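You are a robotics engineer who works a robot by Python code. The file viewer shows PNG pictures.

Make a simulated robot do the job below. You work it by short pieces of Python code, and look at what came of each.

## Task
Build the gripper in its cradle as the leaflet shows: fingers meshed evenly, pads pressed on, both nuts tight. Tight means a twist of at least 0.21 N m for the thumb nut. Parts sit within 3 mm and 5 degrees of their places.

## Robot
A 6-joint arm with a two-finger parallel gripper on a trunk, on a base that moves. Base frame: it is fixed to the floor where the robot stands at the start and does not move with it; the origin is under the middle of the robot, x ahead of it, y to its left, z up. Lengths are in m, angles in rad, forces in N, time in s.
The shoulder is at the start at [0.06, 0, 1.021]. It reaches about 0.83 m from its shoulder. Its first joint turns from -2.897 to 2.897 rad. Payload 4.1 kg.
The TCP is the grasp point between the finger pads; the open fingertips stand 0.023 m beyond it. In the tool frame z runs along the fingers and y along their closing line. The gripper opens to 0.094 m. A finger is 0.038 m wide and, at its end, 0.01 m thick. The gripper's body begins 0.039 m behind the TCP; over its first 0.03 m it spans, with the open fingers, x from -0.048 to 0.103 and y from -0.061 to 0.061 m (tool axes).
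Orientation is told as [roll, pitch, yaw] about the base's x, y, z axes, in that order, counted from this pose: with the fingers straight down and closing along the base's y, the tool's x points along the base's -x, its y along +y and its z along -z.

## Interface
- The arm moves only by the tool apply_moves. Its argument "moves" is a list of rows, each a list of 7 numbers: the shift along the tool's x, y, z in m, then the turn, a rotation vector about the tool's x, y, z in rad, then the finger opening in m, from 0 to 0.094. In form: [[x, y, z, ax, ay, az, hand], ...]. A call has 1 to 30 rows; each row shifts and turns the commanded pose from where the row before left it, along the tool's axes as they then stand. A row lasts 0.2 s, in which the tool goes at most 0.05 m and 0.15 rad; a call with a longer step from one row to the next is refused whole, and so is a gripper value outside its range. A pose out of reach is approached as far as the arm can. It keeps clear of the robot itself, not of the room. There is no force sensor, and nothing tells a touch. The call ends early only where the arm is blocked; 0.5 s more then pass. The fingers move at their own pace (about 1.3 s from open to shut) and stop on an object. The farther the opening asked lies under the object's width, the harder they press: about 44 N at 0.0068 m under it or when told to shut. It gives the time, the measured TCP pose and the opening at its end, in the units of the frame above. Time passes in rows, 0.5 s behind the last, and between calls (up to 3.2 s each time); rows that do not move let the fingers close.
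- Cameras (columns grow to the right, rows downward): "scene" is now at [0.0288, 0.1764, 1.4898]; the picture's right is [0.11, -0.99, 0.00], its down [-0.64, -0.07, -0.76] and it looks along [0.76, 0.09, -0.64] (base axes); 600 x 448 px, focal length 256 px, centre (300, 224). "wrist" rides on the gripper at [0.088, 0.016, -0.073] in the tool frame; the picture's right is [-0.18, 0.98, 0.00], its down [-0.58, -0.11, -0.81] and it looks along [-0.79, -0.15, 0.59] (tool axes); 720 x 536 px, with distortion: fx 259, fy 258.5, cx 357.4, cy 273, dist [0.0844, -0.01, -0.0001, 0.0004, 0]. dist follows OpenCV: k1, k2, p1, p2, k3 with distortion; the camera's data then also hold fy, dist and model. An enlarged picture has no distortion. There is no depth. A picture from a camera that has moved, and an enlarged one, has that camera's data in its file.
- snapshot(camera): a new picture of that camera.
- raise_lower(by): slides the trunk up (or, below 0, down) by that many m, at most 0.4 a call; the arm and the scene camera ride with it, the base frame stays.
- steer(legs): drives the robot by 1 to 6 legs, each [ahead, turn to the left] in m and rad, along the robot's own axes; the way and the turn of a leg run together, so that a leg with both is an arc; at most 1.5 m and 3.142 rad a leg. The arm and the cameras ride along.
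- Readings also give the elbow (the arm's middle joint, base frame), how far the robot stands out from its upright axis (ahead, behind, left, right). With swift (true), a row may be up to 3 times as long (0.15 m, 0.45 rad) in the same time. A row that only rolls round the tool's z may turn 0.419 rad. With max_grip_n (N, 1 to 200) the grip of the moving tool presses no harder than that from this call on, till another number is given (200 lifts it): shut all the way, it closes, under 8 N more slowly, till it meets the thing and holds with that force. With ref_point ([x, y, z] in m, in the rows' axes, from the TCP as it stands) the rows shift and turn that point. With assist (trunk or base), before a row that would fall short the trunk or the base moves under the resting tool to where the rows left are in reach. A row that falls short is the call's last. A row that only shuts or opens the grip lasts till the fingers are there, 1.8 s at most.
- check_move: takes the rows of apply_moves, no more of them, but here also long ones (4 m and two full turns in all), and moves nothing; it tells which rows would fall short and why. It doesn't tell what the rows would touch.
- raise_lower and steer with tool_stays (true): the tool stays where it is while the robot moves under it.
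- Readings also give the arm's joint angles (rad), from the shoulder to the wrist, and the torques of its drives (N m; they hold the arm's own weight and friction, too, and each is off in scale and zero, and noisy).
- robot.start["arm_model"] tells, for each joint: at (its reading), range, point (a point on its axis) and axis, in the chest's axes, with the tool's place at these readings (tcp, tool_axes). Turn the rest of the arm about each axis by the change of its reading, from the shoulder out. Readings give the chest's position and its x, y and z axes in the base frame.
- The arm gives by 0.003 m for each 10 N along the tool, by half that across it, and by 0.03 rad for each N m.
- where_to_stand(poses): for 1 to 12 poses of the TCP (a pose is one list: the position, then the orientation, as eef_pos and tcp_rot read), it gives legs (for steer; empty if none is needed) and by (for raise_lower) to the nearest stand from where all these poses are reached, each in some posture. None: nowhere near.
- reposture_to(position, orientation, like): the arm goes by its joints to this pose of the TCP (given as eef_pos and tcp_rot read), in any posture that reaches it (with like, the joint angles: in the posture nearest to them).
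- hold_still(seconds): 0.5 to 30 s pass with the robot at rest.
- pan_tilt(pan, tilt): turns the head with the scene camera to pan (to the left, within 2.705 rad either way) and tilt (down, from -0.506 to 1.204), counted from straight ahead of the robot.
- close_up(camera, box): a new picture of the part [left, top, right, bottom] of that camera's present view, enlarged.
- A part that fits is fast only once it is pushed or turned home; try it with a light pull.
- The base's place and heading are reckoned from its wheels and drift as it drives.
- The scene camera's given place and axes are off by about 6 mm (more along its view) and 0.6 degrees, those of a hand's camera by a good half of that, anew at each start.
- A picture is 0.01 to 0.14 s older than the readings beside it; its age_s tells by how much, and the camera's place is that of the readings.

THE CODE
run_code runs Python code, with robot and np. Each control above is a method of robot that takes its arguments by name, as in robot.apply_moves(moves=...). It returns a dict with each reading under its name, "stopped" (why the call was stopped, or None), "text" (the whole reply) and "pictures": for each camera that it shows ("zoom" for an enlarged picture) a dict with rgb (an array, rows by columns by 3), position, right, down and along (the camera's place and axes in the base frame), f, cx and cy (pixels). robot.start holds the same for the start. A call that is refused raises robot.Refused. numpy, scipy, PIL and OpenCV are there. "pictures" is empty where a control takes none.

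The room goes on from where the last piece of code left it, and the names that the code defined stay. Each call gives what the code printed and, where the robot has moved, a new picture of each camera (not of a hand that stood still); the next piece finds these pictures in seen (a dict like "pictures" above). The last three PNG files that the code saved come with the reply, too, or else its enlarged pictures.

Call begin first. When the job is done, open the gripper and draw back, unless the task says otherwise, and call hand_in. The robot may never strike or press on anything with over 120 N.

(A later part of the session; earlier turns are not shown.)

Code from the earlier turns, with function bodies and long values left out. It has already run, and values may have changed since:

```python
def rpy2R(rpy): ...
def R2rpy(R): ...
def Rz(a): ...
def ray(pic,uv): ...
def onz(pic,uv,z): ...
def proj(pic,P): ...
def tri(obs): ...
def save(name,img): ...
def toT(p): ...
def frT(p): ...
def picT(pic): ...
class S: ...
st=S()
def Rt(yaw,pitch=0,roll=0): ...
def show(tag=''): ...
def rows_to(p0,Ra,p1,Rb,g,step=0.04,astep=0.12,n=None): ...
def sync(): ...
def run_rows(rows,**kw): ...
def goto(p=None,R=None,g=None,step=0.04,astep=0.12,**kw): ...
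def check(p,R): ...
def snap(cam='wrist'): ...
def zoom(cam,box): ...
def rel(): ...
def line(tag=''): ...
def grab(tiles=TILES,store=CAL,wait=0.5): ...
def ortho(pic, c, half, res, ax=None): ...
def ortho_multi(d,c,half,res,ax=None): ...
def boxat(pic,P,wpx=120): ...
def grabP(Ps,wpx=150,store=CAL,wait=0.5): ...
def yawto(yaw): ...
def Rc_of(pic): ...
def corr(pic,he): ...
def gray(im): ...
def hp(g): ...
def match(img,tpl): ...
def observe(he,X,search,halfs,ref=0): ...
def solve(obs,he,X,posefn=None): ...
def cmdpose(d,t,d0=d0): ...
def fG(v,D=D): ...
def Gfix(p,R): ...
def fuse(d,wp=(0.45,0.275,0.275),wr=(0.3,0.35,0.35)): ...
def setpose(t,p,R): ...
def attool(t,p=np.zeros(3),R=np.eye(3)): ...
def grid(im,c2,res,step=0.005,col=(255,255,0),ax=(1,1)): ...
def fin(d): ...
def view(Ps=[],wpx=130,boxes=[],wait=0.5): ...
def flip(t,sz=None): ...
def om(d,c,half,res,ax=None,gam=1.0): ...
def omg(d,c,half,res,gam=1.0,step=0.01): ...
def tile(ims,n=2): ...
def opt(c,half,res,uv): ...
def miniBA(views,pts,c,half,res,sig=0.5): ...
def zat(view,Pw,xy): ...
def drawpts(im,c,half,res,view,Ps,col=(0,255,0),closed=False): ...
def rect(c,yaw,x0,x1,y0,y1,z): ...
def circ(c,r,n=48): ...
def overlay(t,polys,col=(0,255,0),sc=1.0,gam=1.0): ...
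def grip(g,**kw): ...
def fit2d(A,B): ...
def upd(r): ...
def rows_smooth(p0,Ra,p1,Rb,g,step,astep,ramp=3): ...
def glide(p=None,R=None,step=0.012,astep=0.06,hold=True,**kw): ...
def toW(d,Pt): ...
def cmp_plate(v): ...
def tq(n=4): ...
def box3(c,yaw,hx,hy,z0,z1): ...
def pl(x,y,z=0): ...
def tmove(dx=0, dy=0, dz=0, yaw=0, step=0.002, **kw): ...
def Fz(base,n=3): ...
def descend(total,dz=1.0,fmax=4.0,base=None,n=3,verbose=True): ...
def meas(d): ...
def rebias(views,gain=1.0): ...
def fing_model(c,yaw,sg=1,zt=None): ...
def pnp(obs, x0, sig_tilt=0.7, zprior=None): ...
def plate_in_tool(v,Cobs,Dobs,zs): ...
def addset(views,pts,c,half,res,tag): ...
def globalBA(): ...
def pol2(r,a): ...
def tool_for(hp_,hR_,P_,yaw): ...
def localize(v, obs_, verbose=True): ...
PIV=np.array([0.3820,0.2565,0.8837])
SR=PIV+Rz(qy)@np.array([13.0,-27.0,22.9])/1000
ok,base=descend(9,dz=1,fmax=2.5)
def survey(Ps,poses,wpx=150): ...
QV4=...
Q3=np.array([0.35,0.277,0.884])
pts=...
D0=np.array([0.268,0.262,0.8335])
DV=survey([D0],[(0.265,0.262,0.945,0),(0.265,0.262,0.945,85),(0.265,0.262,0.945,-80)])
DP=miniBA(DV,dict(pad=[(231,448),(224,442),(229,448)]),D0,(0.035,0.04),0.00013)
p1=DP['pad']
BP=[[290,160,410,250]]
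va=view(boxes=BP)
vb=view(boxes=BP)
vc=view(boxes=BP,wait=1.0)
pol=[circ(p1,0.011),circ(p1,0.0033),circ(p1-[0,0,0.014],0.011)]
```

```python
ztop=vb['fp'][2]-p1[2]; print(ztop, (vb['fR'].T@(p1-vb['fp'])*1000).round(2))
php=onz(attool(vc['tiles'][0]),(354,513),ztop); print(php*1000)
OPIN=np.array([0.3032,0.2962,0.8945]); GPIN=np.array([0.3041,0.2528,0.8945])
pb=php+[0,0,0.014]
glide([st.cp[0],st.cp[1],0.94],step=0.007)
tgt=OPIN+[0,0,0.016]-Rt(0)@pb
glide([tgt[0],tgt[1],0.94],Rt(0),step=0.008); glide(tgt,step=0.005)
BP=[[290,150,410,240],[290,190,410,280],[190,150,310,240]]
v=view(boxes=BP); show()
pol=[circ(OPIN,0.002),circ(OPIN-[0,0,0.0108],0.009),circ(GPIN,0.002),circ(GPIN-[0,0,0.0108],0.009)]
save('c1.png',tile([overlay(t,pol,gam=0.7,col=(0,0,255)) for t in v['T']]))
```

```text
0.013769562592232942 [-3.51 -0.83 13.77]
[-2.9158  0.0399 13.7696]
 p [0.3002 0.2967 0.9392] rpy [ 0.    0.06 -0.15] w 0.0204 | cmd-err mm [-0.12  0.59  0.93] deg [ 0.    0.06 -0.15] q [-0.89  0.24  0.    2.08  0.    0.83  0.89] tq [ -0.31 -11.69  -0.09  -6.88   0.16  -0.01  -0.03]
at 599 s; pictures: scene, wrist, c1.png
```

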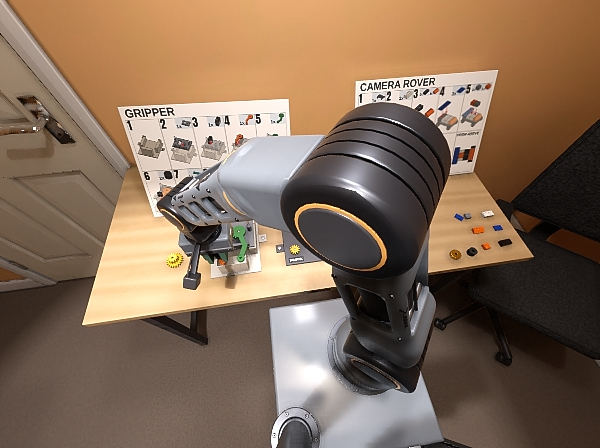

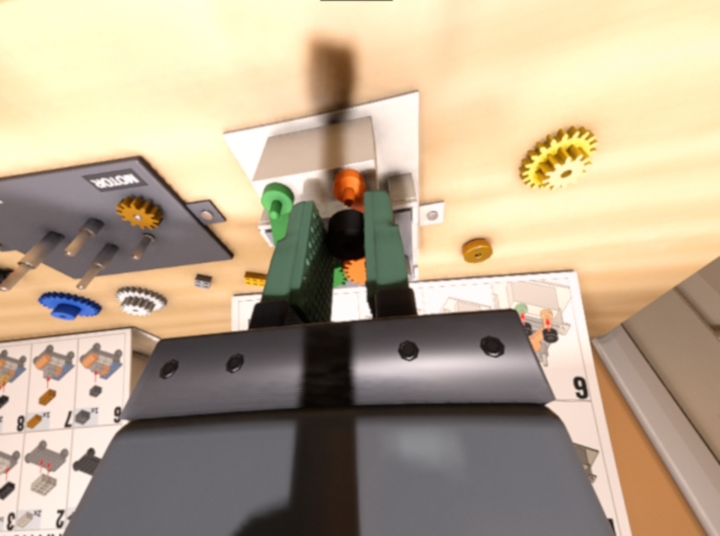

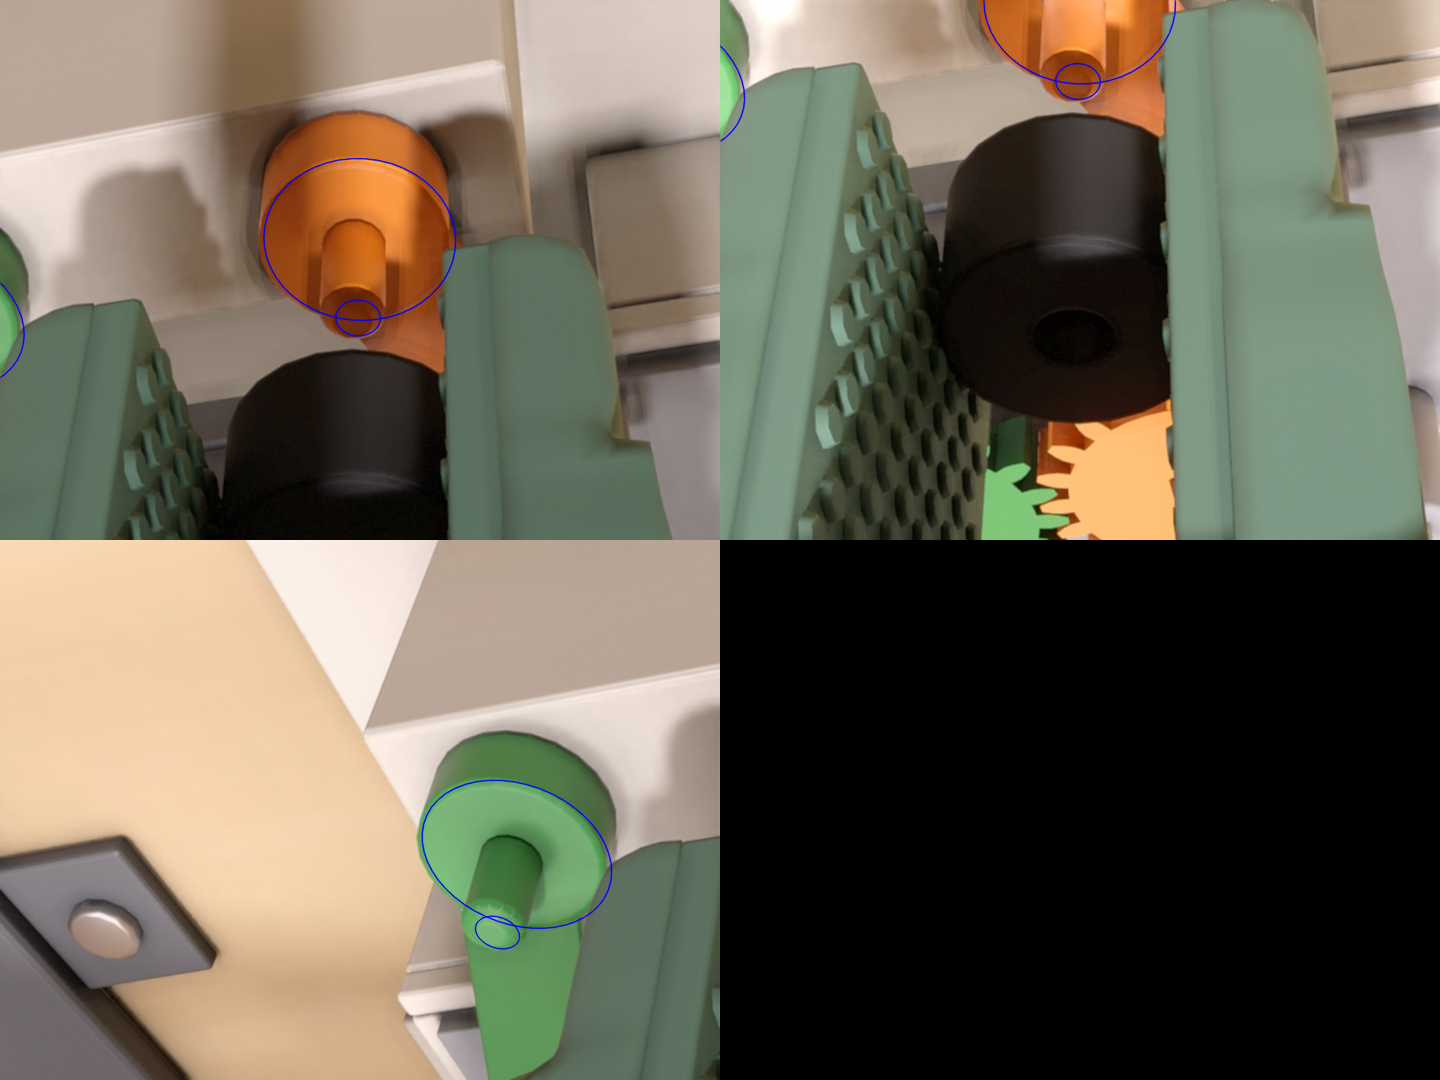

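```python
e=localize(v,[(0,(353,318),OPIN),(2,(493,392),GPIN)])
d=OPIN-toW(e,pb)[0]; print(d*1000)
glide(st.cp+[d[0],d[1],d[2]+0.002],step=0.003)
v=view(boxes=BP[:1]+BP[2:]); show()
ok,base=descend(13,dz=1,fmax=6)
v2_=view(boxes=BP[:2]); show()
save('c1.png',tile([overlay(t,pol,gam=0.7,col=(0,0,255)) for x in (v,v2_) for t in x['T']]))
```

```text
loc [0.09 0.43 0.06] res [0.03 0.03]
[ -0.345   -0.5403 -16.4314]
 p [0.2992 0.2967 0.9242] rpy [ 0.    0.06 -0.15] w 0.0204 | cmd-err mm [-0.76  1.11  0.36] deg [ 0.    0.06 -0.15] q [-0.89  0.26  0.    2.09  0.    0.79  0.9 ] tq [ -0.17 -12.    -0.41  -6.83   0.17   0.01   0.03]
z 0.9228 F -0.5 [-1.2 -1.1  0.2] [ 0.    0.06 -0.15] [ -0.25 -12.39  -0.29  -6.65   0.16  -0.04  -0.03]
z 0.9218 F -0.1 [-0.1  0.8 -0.6] [ 0.    0.06 -0.15] [ -0.15 -12.23  -0.36  -6.68   0.19  -0.03  -0.02]
z 0.9208 F 0.0 [-0.4  0.5  0.1] [ 0.    0.06 -0.15] [ -0.12 -12.19  -0.48  -6.62   0.18  -0.02   0.01]
z 0.9198 F -0.9 [-0.5  0.5 -0.5] [ 0.    0.06 -0.15] [ -0.18 -12.54  -0.55  -6.64   0.14  -0.04   0.02]
z 0.9188 F -0.3 [-0.8  1.3 -0.2] [ 0.    0.06 -0.15] [ -0.27 -12.29  -0.43  -6.5    0.18  -0.04  -0.01]
z 0.9178 F -0.3 [-0.  -0.5  0.9] [ 0.    0.06 -0.15] [ -0.29 -12.32  -0.61  -6.56   0.15  -0.06  -0.03]
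z 0.9168 F -0.3 [ 0.5 -0.4  1.7] [ 0.    0.06 -0.15] [ -0.27 -12.31  -0.31  -6.44   0.13  -0.07   0.  ]
z 0.9158 F -0.6 [-0.7  1.   1.3] [ 0.    0.06 -0.15] [ -0.22 -12.43  -0.38  -6.77   0.18  -0.05  -0.03]
z 0.9148 F -0.8 [0.3 0.2 1.1] [ 0.    0.06 -0.15] [ -0.03 -12.49  -0.38  -6.52   0.16  -0.09  -0.03]
z 0.9138 F -0.6 [0.4 0.5 0.3] [ 0.    0.06 -0.15] [ -0.1  -12.4   -0.38  -6.53   0.15  -0.03  -0.01]
z 0.9128 F -0.5 [-0.3 -0.5 -0. ] [ 0.    0.06 -0.15] [ -0.38 -12.39  -0.62  -6.47   0.15  -0.05  -0.02]
z 0.9118 F -0.6 [ 0.2 -0.4  0.8] [ 0.    0.06 -0.15] [ -0.13 -12.4   -0.42  -6.62   0.16  -0.04  -0.02]
z 0.9108 F 1.2 [-0.9 -0.5  2. ] [ 0.    0.06 -0.15] [ -0.39 -11.73  -0.45  -6.07   0.21  -0.05  -0.02]
 p [0.2991 0.2952 0.9128] rpy [ 0.    0.06 -0.15] w 0.0204 | cmd-err mm [-0.88 -0.47  1.96] deg [ 0.    0.06 -0.15] q [-0.89  0.29  0.    2.1   0.    0.75  0.89] tq [ -0.35 -11.38  -0.43  -5.91   0.16   0.02  -0.02]
at 629 s; pictures: scene, wrist, c1.png
```

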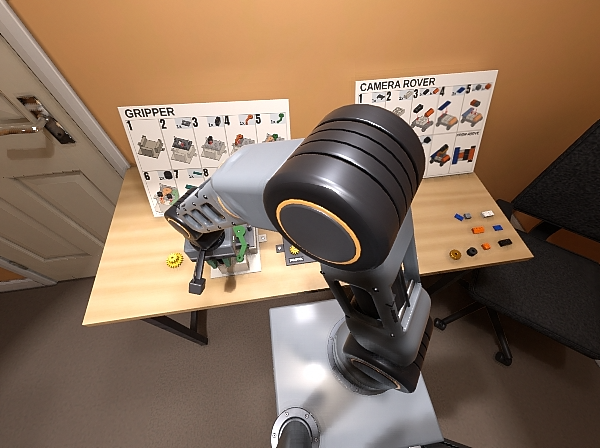

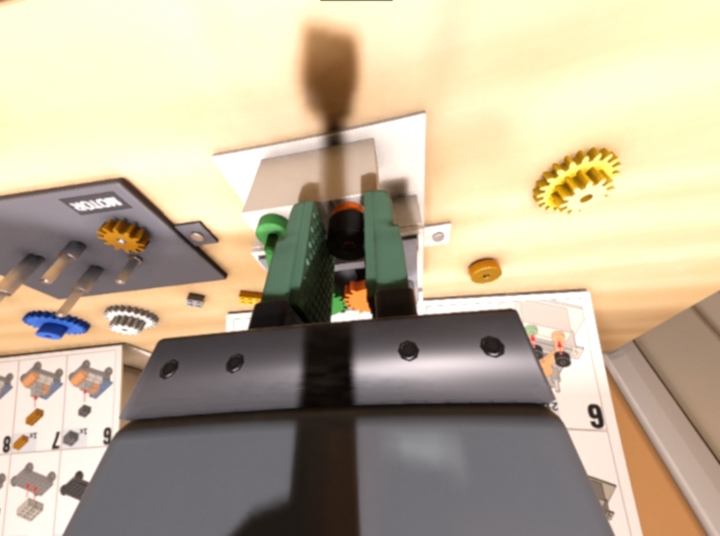

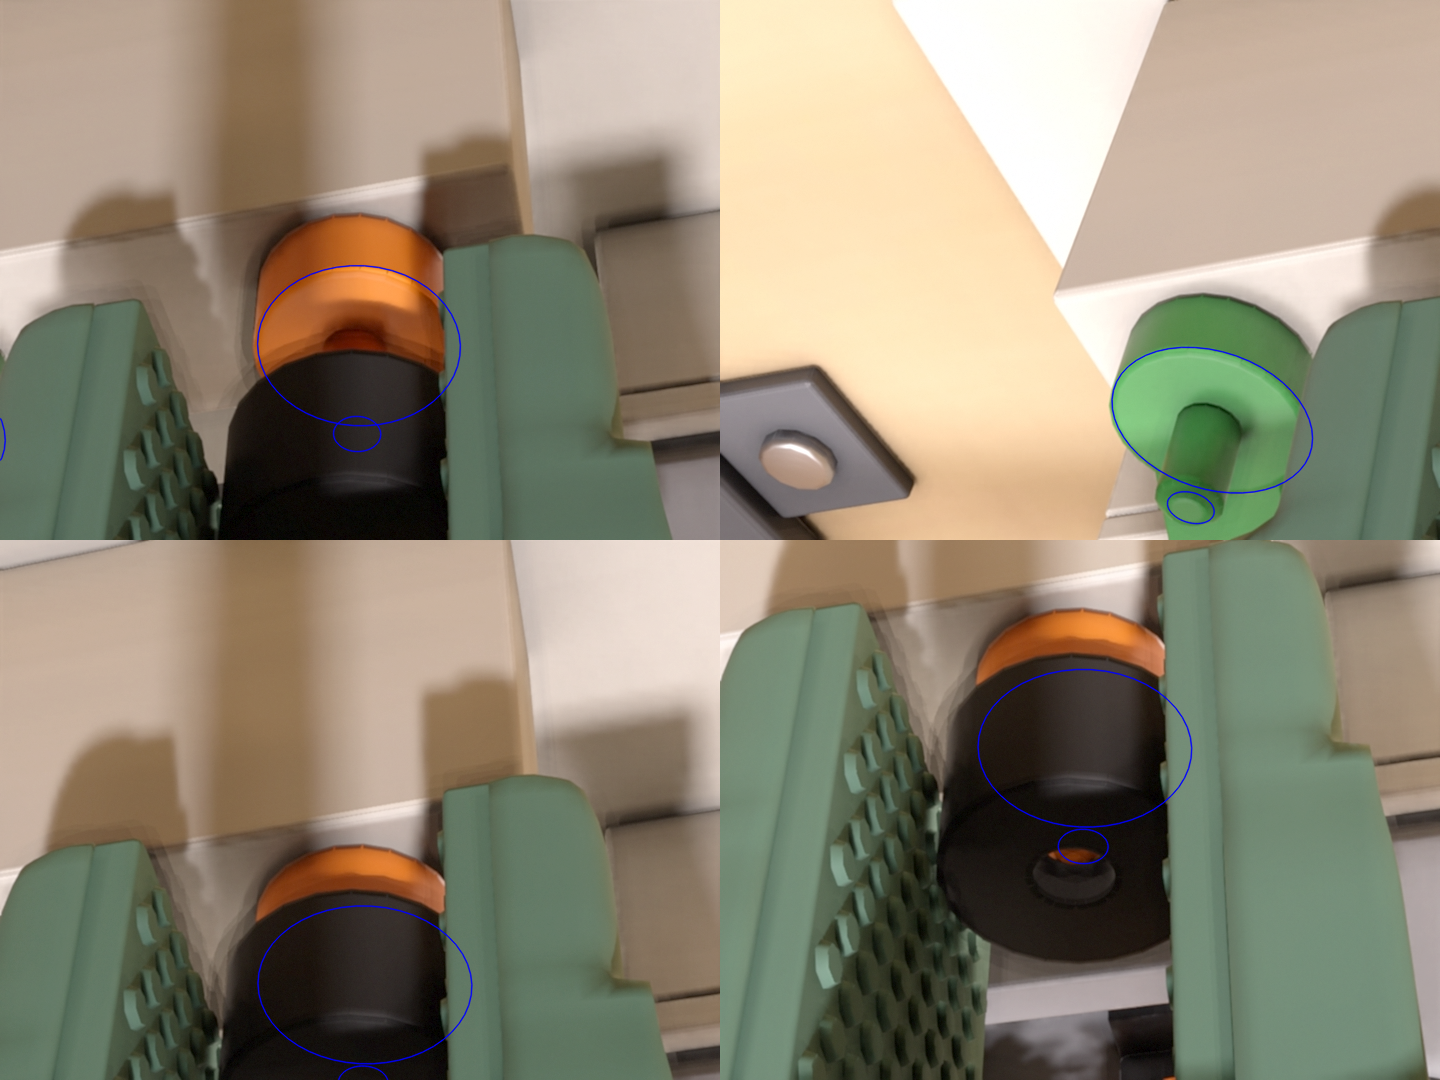

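```python
vs=[v2_]
for fm in (8,16,24):
    ok,_=descend(6,dz=1,fmax=fm,base=base,n=2); vs.append(view(boxes=BP[:2],wait=0))
save('c1.png',tile([x['T'][1]['rgb'] for x in vs]))
```

```text
z 0.9098 F 5.3 [-1.4 -0.7  2.9] [ 0.11 -0.   -0.15] [ -0.31 -10.19  -0.54  -5.35   0.22  -0.08   0.02]
z 0.9088 F 7.4 [-1.4 -0.7  3.9] [ 0.11 -0.11 -0.15] [-0.24 -9.39 -0.39 -5.12  0.16 -0.2   0.02]
z 0.9078 F 10.8 [-1.1 -0.6  4.8] [ 0.11 -0.   -0.15] [ 0.52 -8.07 -0.32 -4.42 -0.1  -0.44 -0.02]
z 0.9068 F 10.9 [-1.  -0.7  5.8] [ 0.29 -0.23 -0.2 ] [-0.08 -8.04 -0.39 -3.76  0.13 -0.08 -0.  ]
z 0.9058 F 14.4 [-0.9 -0.5  6.8] [ 0.17 -0.23 -0.2 ] [-0.34 -6.7  -0.38 -3.34  0.18 -0.38 -0.02]
z 0.9048 F 17.3 [-0.8 -0.4  7.7] [ 0.17 -0.23 -0.2 ] [-0.11 -5.62 -0.46 -2.98  0.28 -0.38 -0.02]
z 0.9038 F 18.9 [-0.8 -0.4  8.7] [ 0.29 -0.34 -0.2 ] [ 0.22 -4.98 -0.24 -1.82  0.09 -0.16 -0.06]
z 0.9028 F 21.5 [-1.  -0.3  9.7] [ 0.29 -0.52 -0.14] [-0.6  -4.   -0.28 -0.58  0.34  0.02  0.01]
z 0.9018 F 24.2 [-0.9 -0.3 10.7] [ 0.29 -0.46 -0.14] [ 0.18 -2.96 -0.46 -0.64  0.12 -0.19 -0.07]
at 641 s; pictures: scene, wrist, c1.png
```

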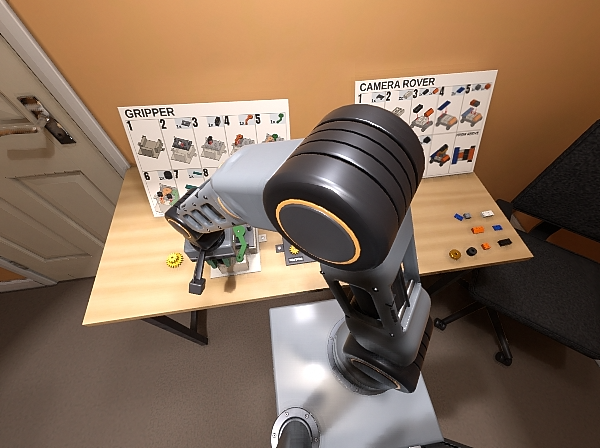

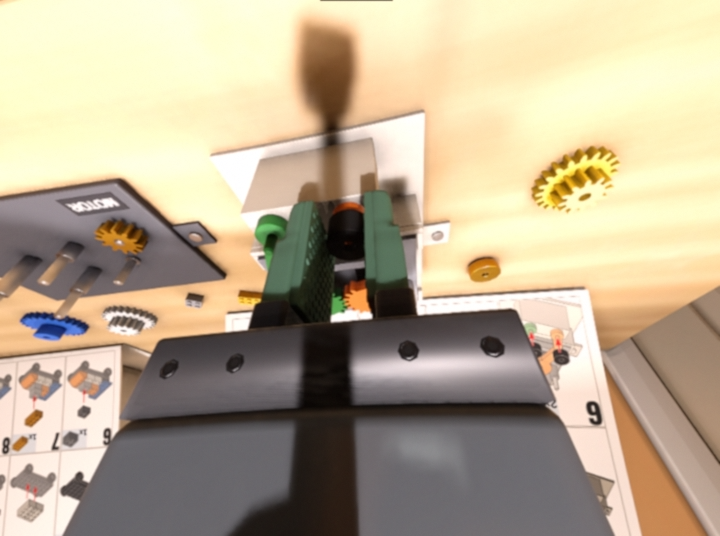

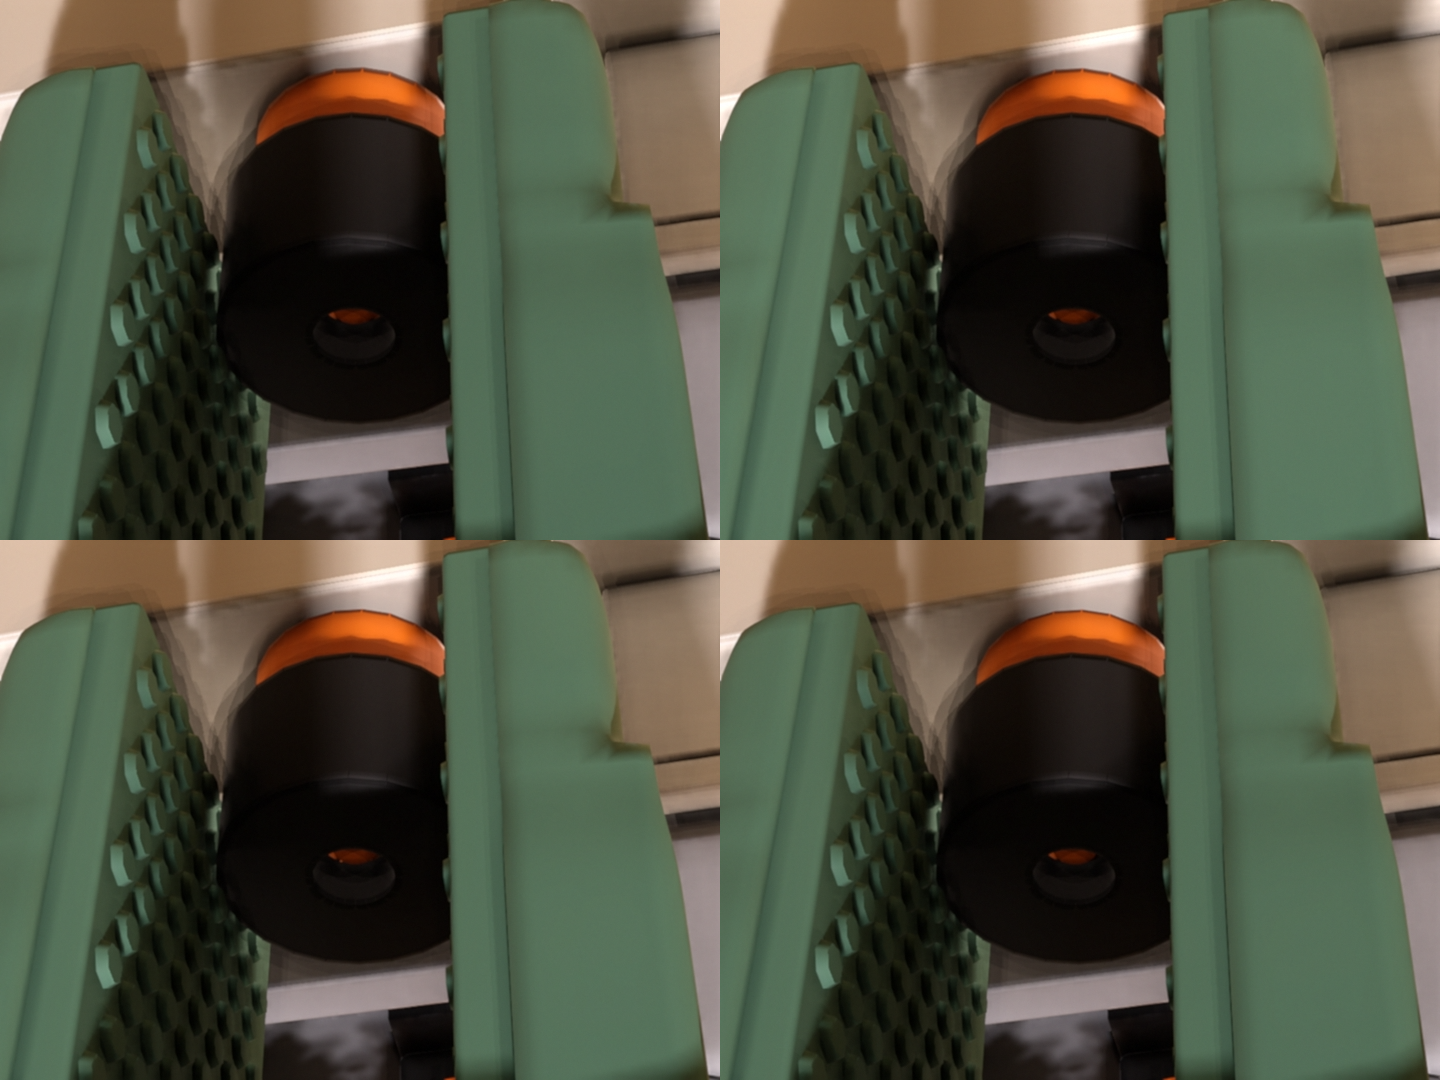

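```python
glide([st.cp[0],st.cp[1],0.9118],step=0.002); print(Fz(base)); va=view(boxes=BP[:2],wait=0)
glide([st.cp[0],st.cp[1],0.9143],step=0.001); print(Fz(base)); vb=view(boxes=BP[:2],wait=0); show()
save('c1.png',tile([t['rgb'] for x in (va,vb) for t in x['T']]))
```

```text
(np.float64(0.3151768673819392), array([ -0.29, -12.07,  -0.4 ,  -6.53,   0.19,  -0.05,  -0.02]))
(np.float64(-1.1819132526822824), array([ -0.04, -12.64,  -0.36,  -6.73,   0.12,  -0.06,  -0.02]))
 p [0.3005 0.2967 0.9143] rpy [ 0.06  0.23 -0.15] w 0.0204 | cmd-err mm [ 0.54  1.1  -0.  ] deg [ 0.06  0.23 -0.15] q [-0.89  0.28  0.    2.09  0.    0.76  0.89] tq [ -0.11 -12.48  -0.41  -6.65   0.08  -0.12   0.01]
at 647 s; pictures: scene, wrist, c1.png
```

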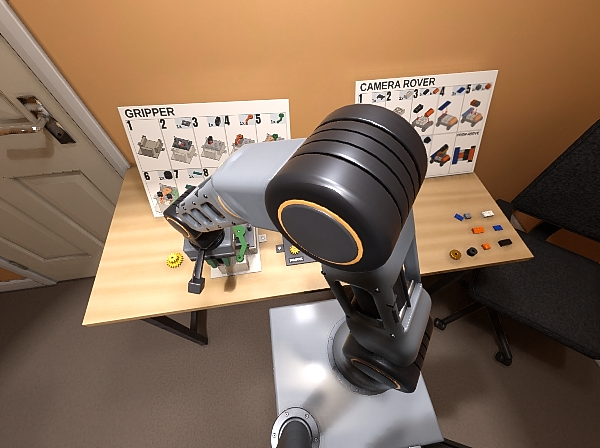

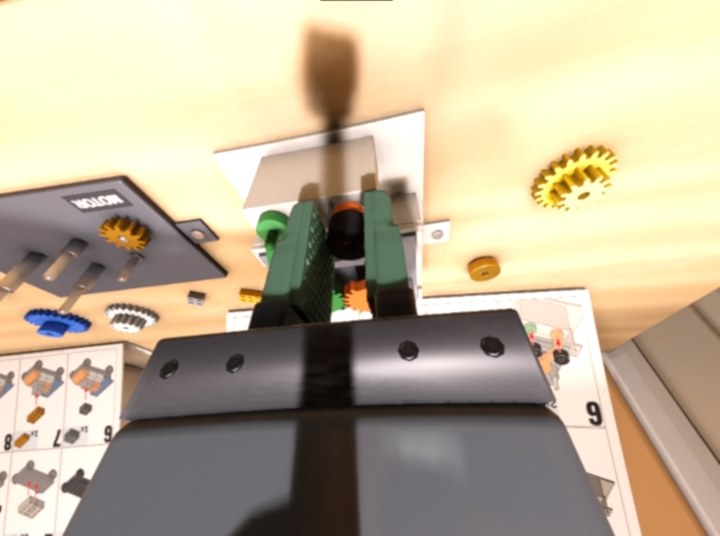

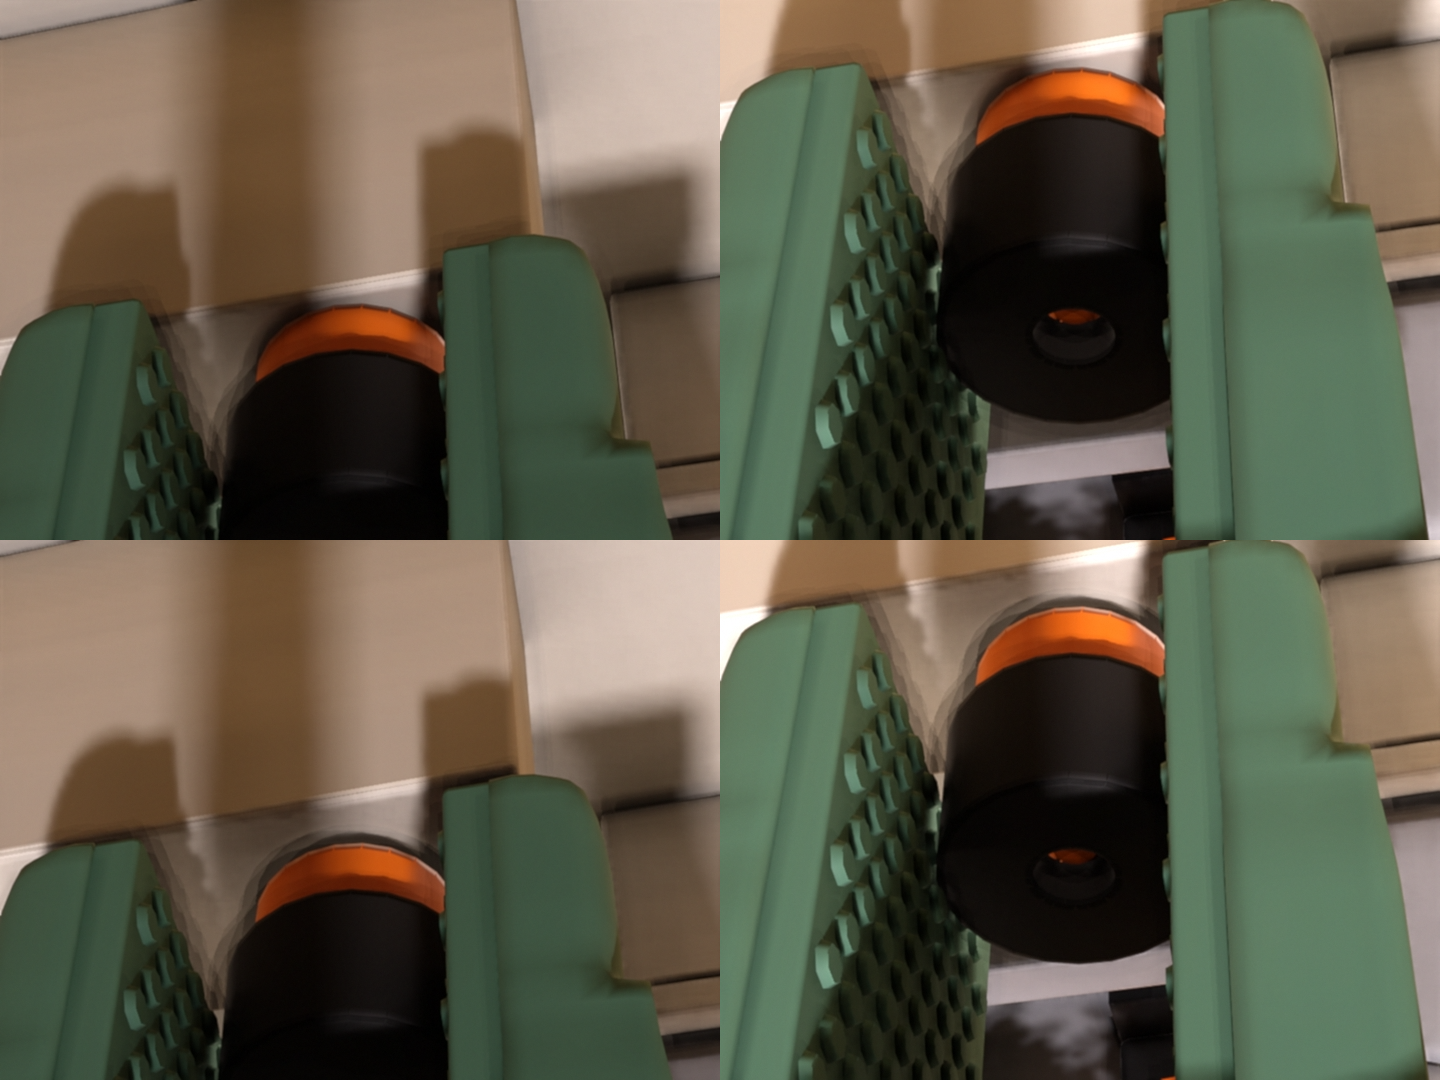

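```python
glide([st.cp[0],st.cp[1],0.9095],step=0.001); print(Fz(base))
glide([st.cp[0],st.cp[1],0.9113],step=0.001)
print(grip(0.032))
glide(st.cp+[0,0,0.04],step=0.005,hold=False)
vchk=view(boxes=[[230,80,430,230]]); save('c2.png',vchk['T'][0]['rgb'])
goto([0.32,0.0,0.99],Rt(0),g=0.06)
D0=np.array([0.260,-0.3695,0.8335])
DV=survey([D0,[0.258,-0.319,0.832]],[(0.26,-0.35,0.93,0),(0.26,-0.35,0.93,-85),(0.26,-0.35,0.93,75)])
D1=np.array([0.260,-0.345,0.8335])
save('c1.png',tile([omg(d,D1,(0.055,0.035),0.00014,gam=0.7) for d in DV],2))
```

```text
(np.float64(4.858976705471592), array([  0.14, -10.34,  -0.39,  -5.04,   0.05,   0.07,  -0.02]))
0.0316
[-0.4 -0.8 -1.3]
[-1.3 -0.  -0.1]
[-1.   0.3 -0.9]
at 669 s; pictures: scene, wrist, c2.png, c1.png
```

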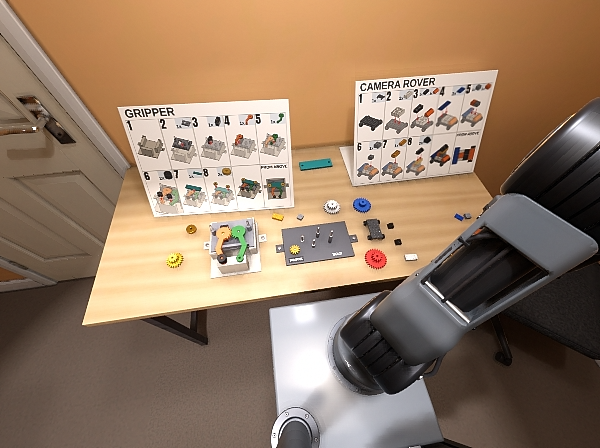

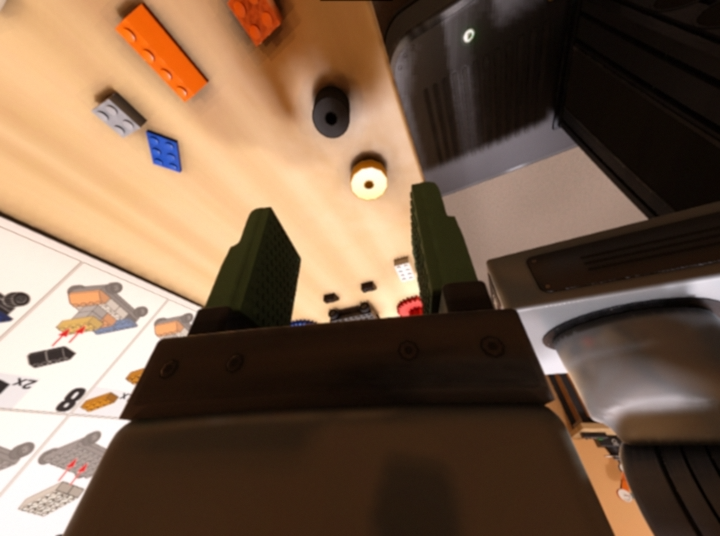

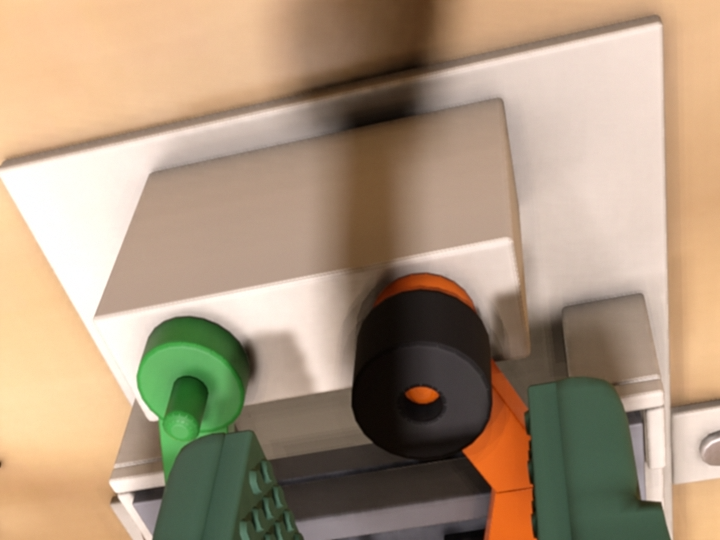

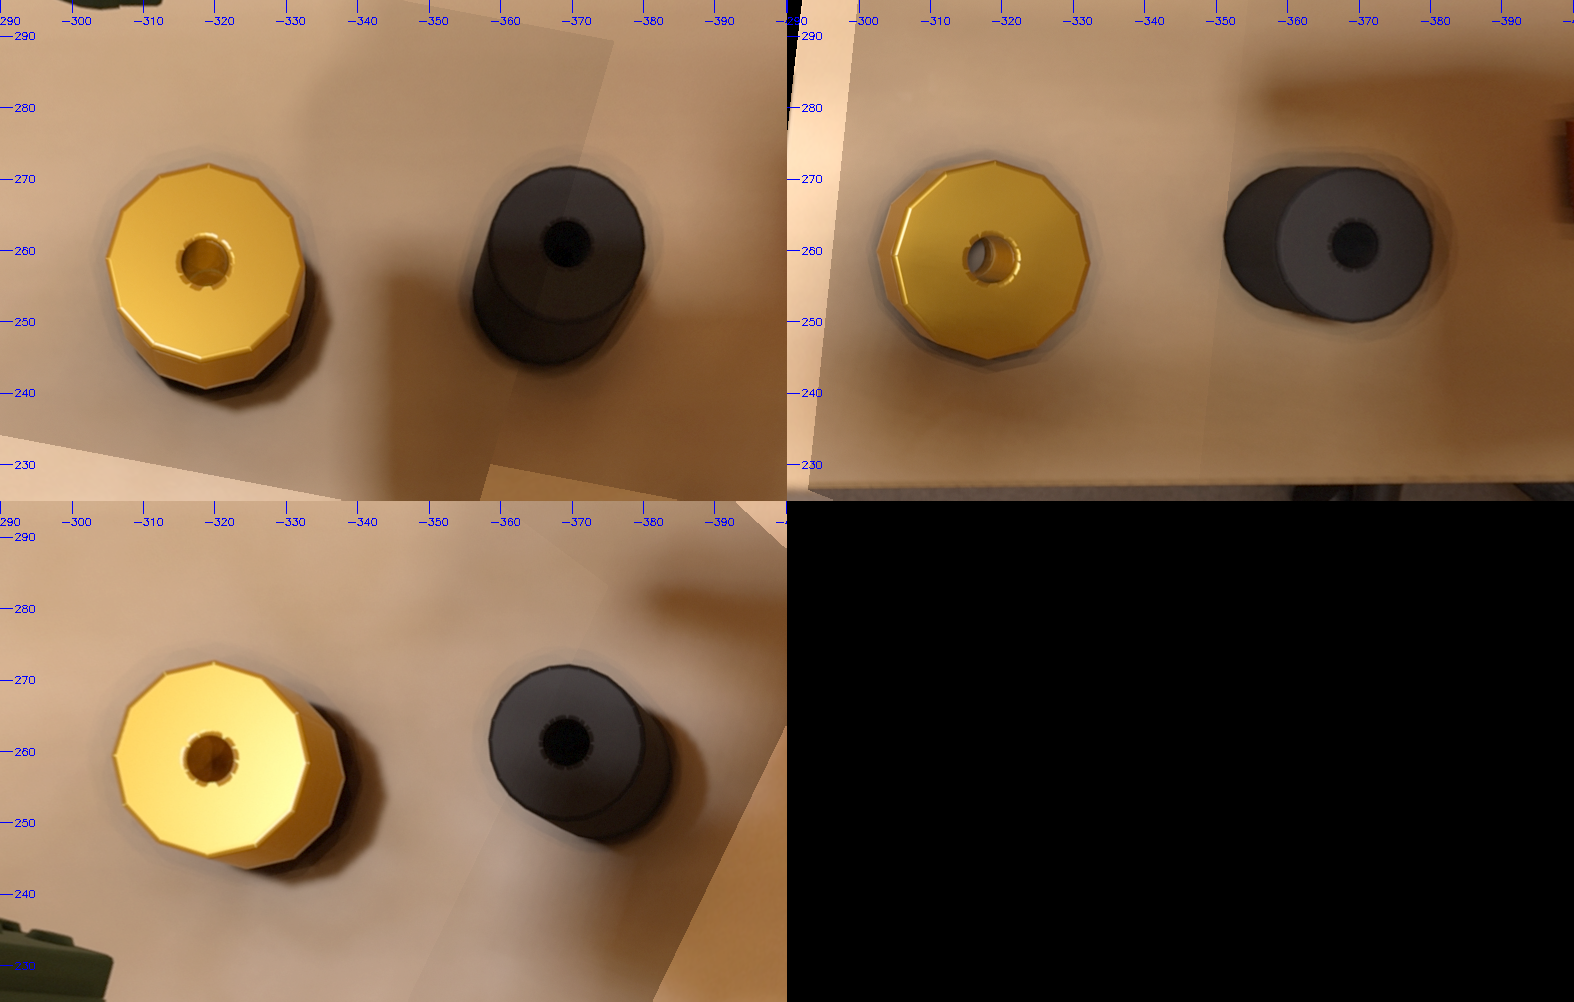

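```python
DP=miniBA(DV,dict(pad=[(567,243),(568,244),(566,241)],nut=[(205,261),(205,259),(210,257)],n1=[(209,163),(208,160),(214,160)],n2=[(201,361),(202,360),(208,356)]),D1,(0.055,0.035),0.00014); p2=DP['pad']
rebias(DV,0.6)
yawto(90); goto([p2[0],p2[1],0.90],Rt(90),g=0.04)
glide([p2[0],p2[1],0.8475],step=0.006,hold=False); print(tq(2))
BP=[[290,190,410,280]]
va=view(boxes=BP); show()
print(grip(0.0)); vb=view(boxes=BP)
glide(st.cp+[0,0,0.006],step=0.003); vc=view(boxes=BP,wait=1.0); show()
pol=[circ(p2,0.011),circ(p2,0.0033),circ(p2-[0,0,0.014],0.011)]
save('c1.png',tile([overlay(x['T'][0],pol if x is not vc else [],gam=0.5) for x in (vb,vc)]))
```

```text
view offsets [[0.16, -0.11, -0.14], [0.14, 0.05, -0.08], [-0.34, 0.06, 0.23]]
pad [ 260.9 -369.3  833.8] [0.11, 0.08, 0.08]
nut [ 258.9 -318.8  832.9] [0.03, 0.02, 0.03]
n1 [ 272.7 -319.3  832.8] [0.04, 0.07, 0.09]
n2 [ 244.8 -318.3  832.9] [0.15, 0.17, 0.19]
bias mm [-1.   -0.17 -0.83] deg [ 0.03  0.03 -0.11]
[ -0.36 -15.04  -0.4   -6.12   0.14  -0.07   0.04]
 p [ 0.2599 -0.3682  0.8474] rpy [ 0.   -0.11 90.04] w 0.0398 | cmd-err mm [-1.03  1.07 -0.1 ] deg [0.11 0.   0.04] q [ 1.08  0.53  0.    1.97  0.    0.65 -2.66] tq [ -0.13 -15.33  -0.48  -5.87   0.15  -0.07   0.  ]
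0.02
 p [ 0.26  -0.369  0.854] rpy [ 0.   -0.11 90.04] w 0.02 | cmd-err mm [-0.93  0.27  0.5 ] deg [0.11 0.   0.04] q [ 1.08  0.51  0.    1.97  0.    0.66 -2.66] tq [ -0.12 -15.2   -0.53  -6.12   0.12  -0.06  -0.01]
at 678 s; pictures: scene, wrist, c1.png
```

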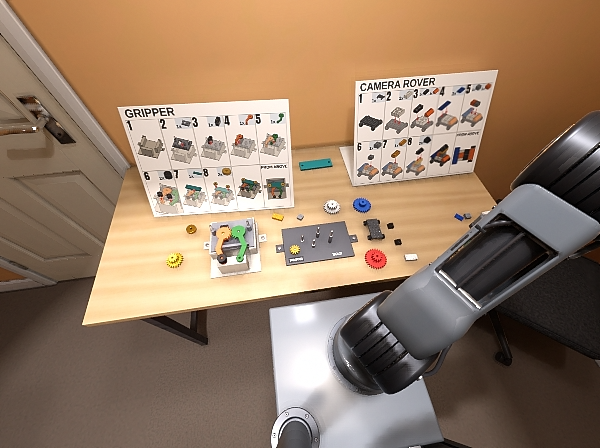

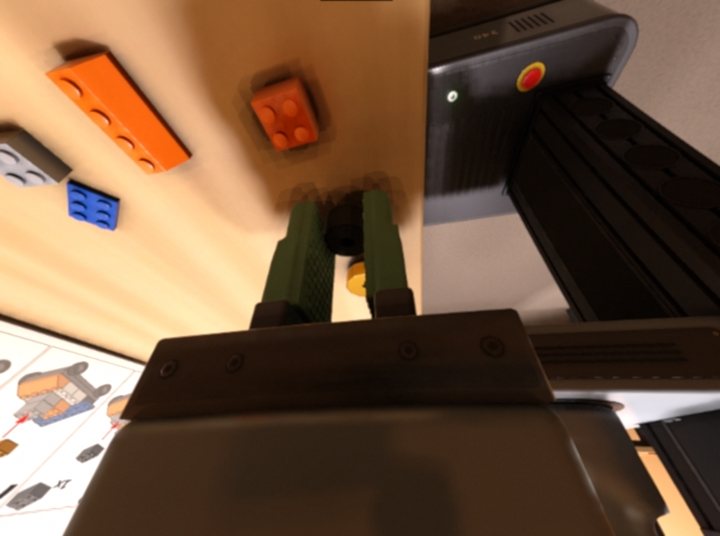

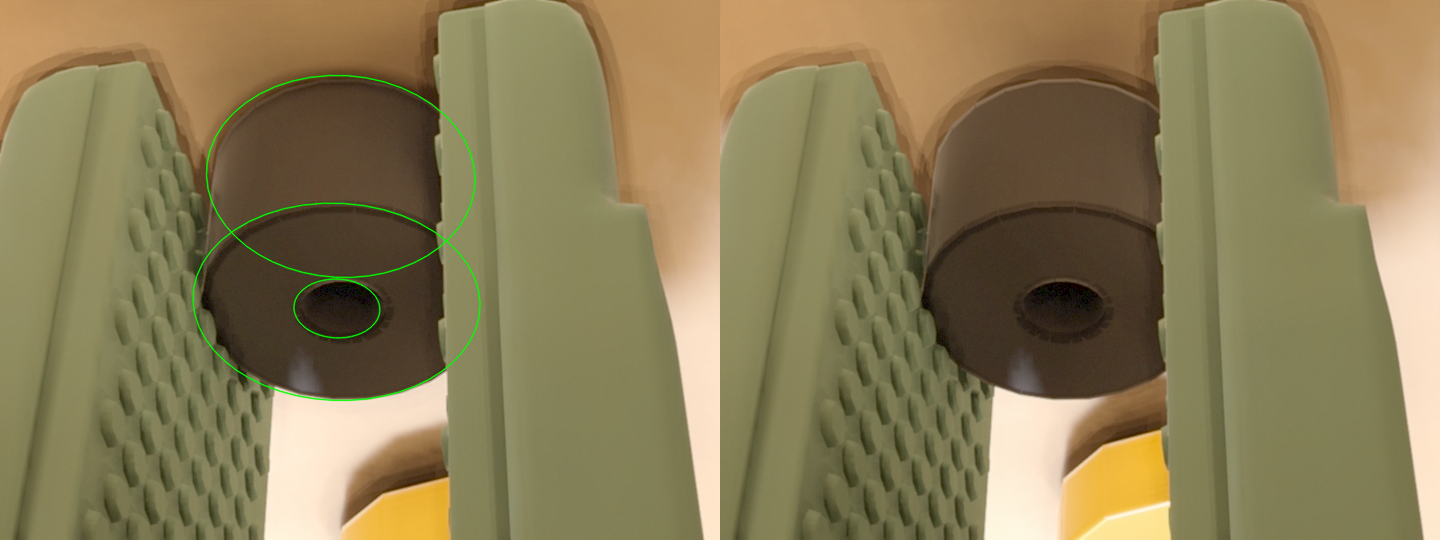

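```python
ztop=vb['fp'][2]-p2[2]; print(ztop, (vb['fR'].T@(p2-vb['fp'])*1000).round(2))
php=onz(attool(vc['tiles'][0]),(343,309),ztop); print(php*1000)
pb=php+[0,0,0.014]
glide([st.cp[0],st.cp[1],0.955],step=0.008)
tgt=GPIN+[0,0,0.016]-Rt(90)@pb
glide([0.34,-0.1,0.955],step=0.012)
glide([tgt[0],tgt[1],0.955],Rt(90),step=0.012); glide(tgt,step=0.005)
BP=[[290,150,410,240],[290,190,410,280],[130,130,290,250]]
v=view(boxes=BP); show()
pol=[circ(GPIN,0.002),circ(GPIN-[0,0,0.0108],0.009),circ(PIV,0.002),circ(SR,0.002)]
save('c1.png',tile([overlay(t,pol,gam=0.7,col=(0,0,255)) for t in v['T']]))
```

```text
0.013487794062511771 [ 0.54 -0.56 13.49]
[ 0.4694 -0.0937 13.4878]
 p [0.3031 0.2524 0.9381] rpy [ 0.11 -0.11 90.04] w 0.02 | cmd-err mm [-0.9  -0.88  0.11] deg [0.11 0.11 0.04] q [-0.81  0.15  0.    2.19  0.    0.8  -0.77] tq [ -0.25 -10.77  -0.58  -6.85   0.1   -0.03   0.  ]
at 697 s; pictures: scene, wrist, c1.png
```

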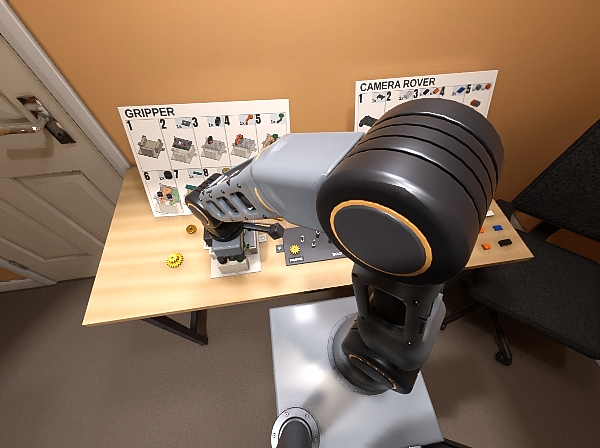

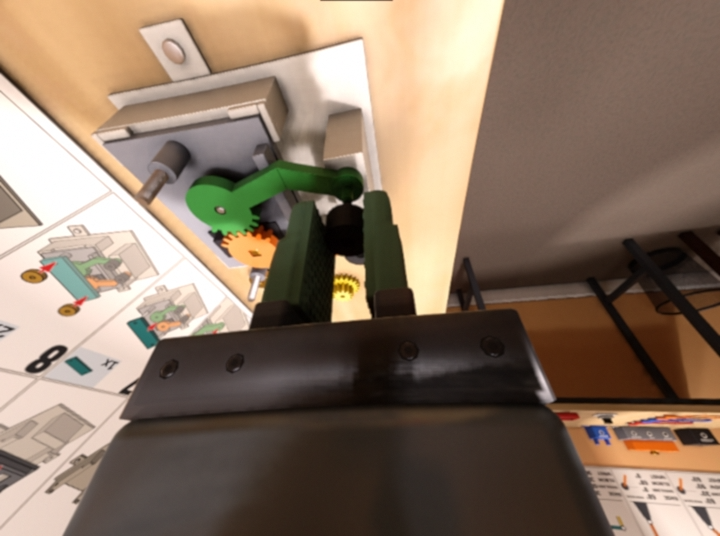

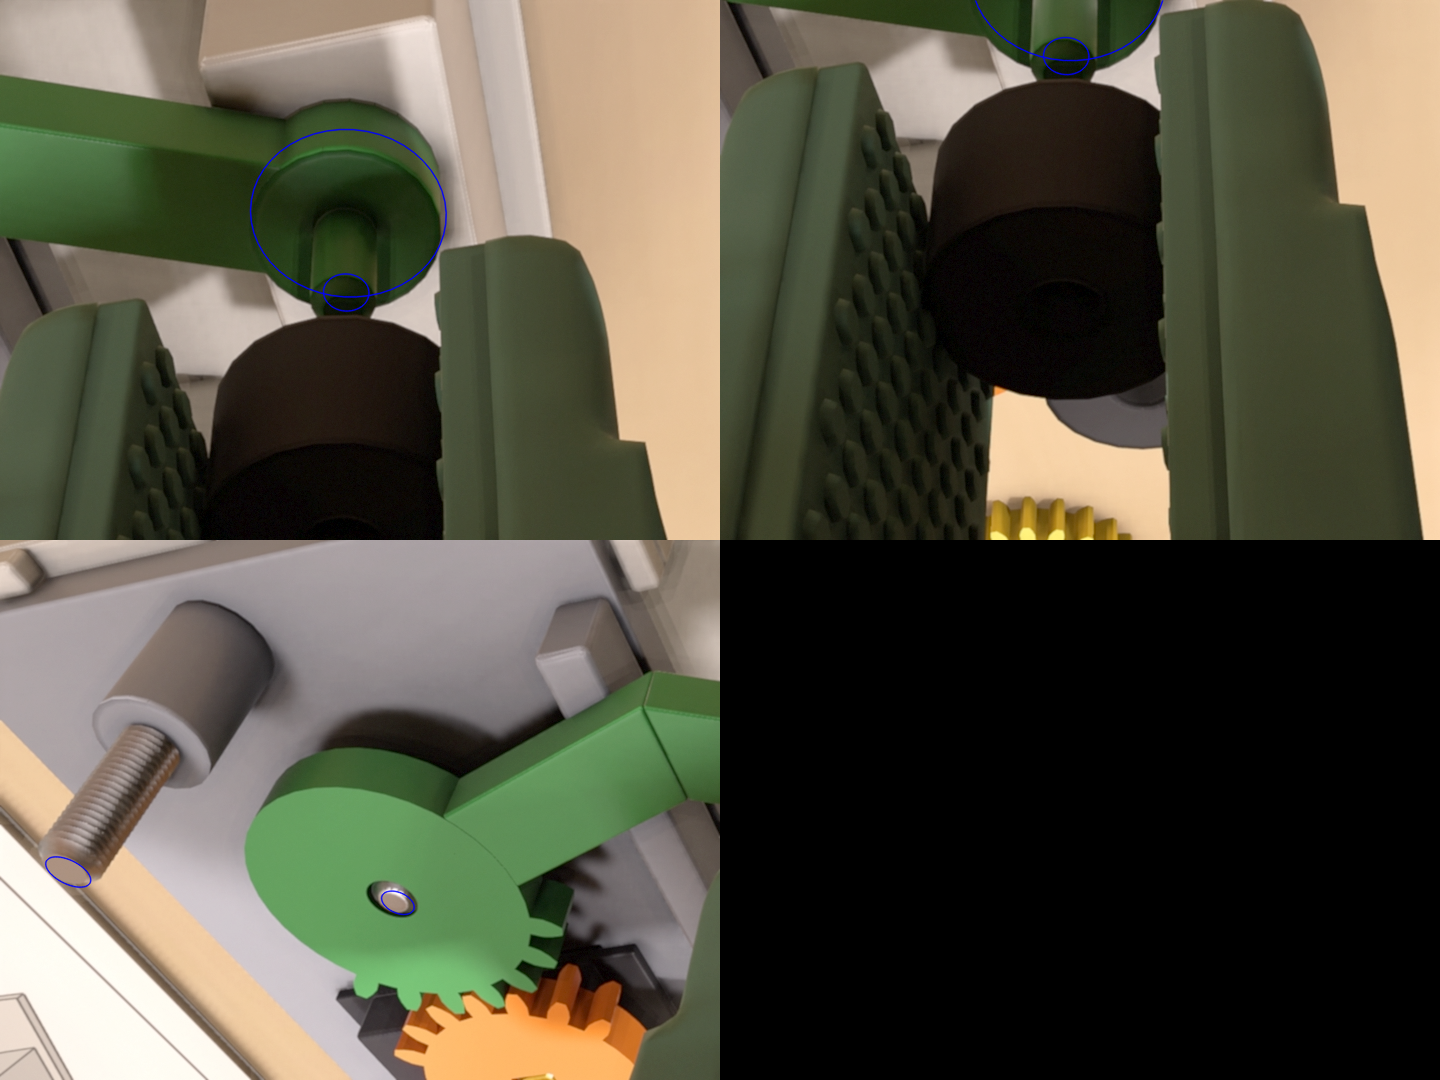

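```python
e=localize(v,[(2,(395,361),PIV),(2,(68,332),SR)])
c_=[0.304,0.254,0.8837]
im=omg(e,c_,(0.016,0.016),0.00005,gam=0.55,step=0.002)
c2=[0.304,0.254,0.8945]
im2=omg(e,c2,(0.016,0.016),0.00005,gam=0.55,step=0.002)
save('c1.png',np.hstack([im,im2]))
```

```text
loc [-0.47 -0.06  0.38] res [0.15 0.14]
at 697 s; pictures: c1.png
```

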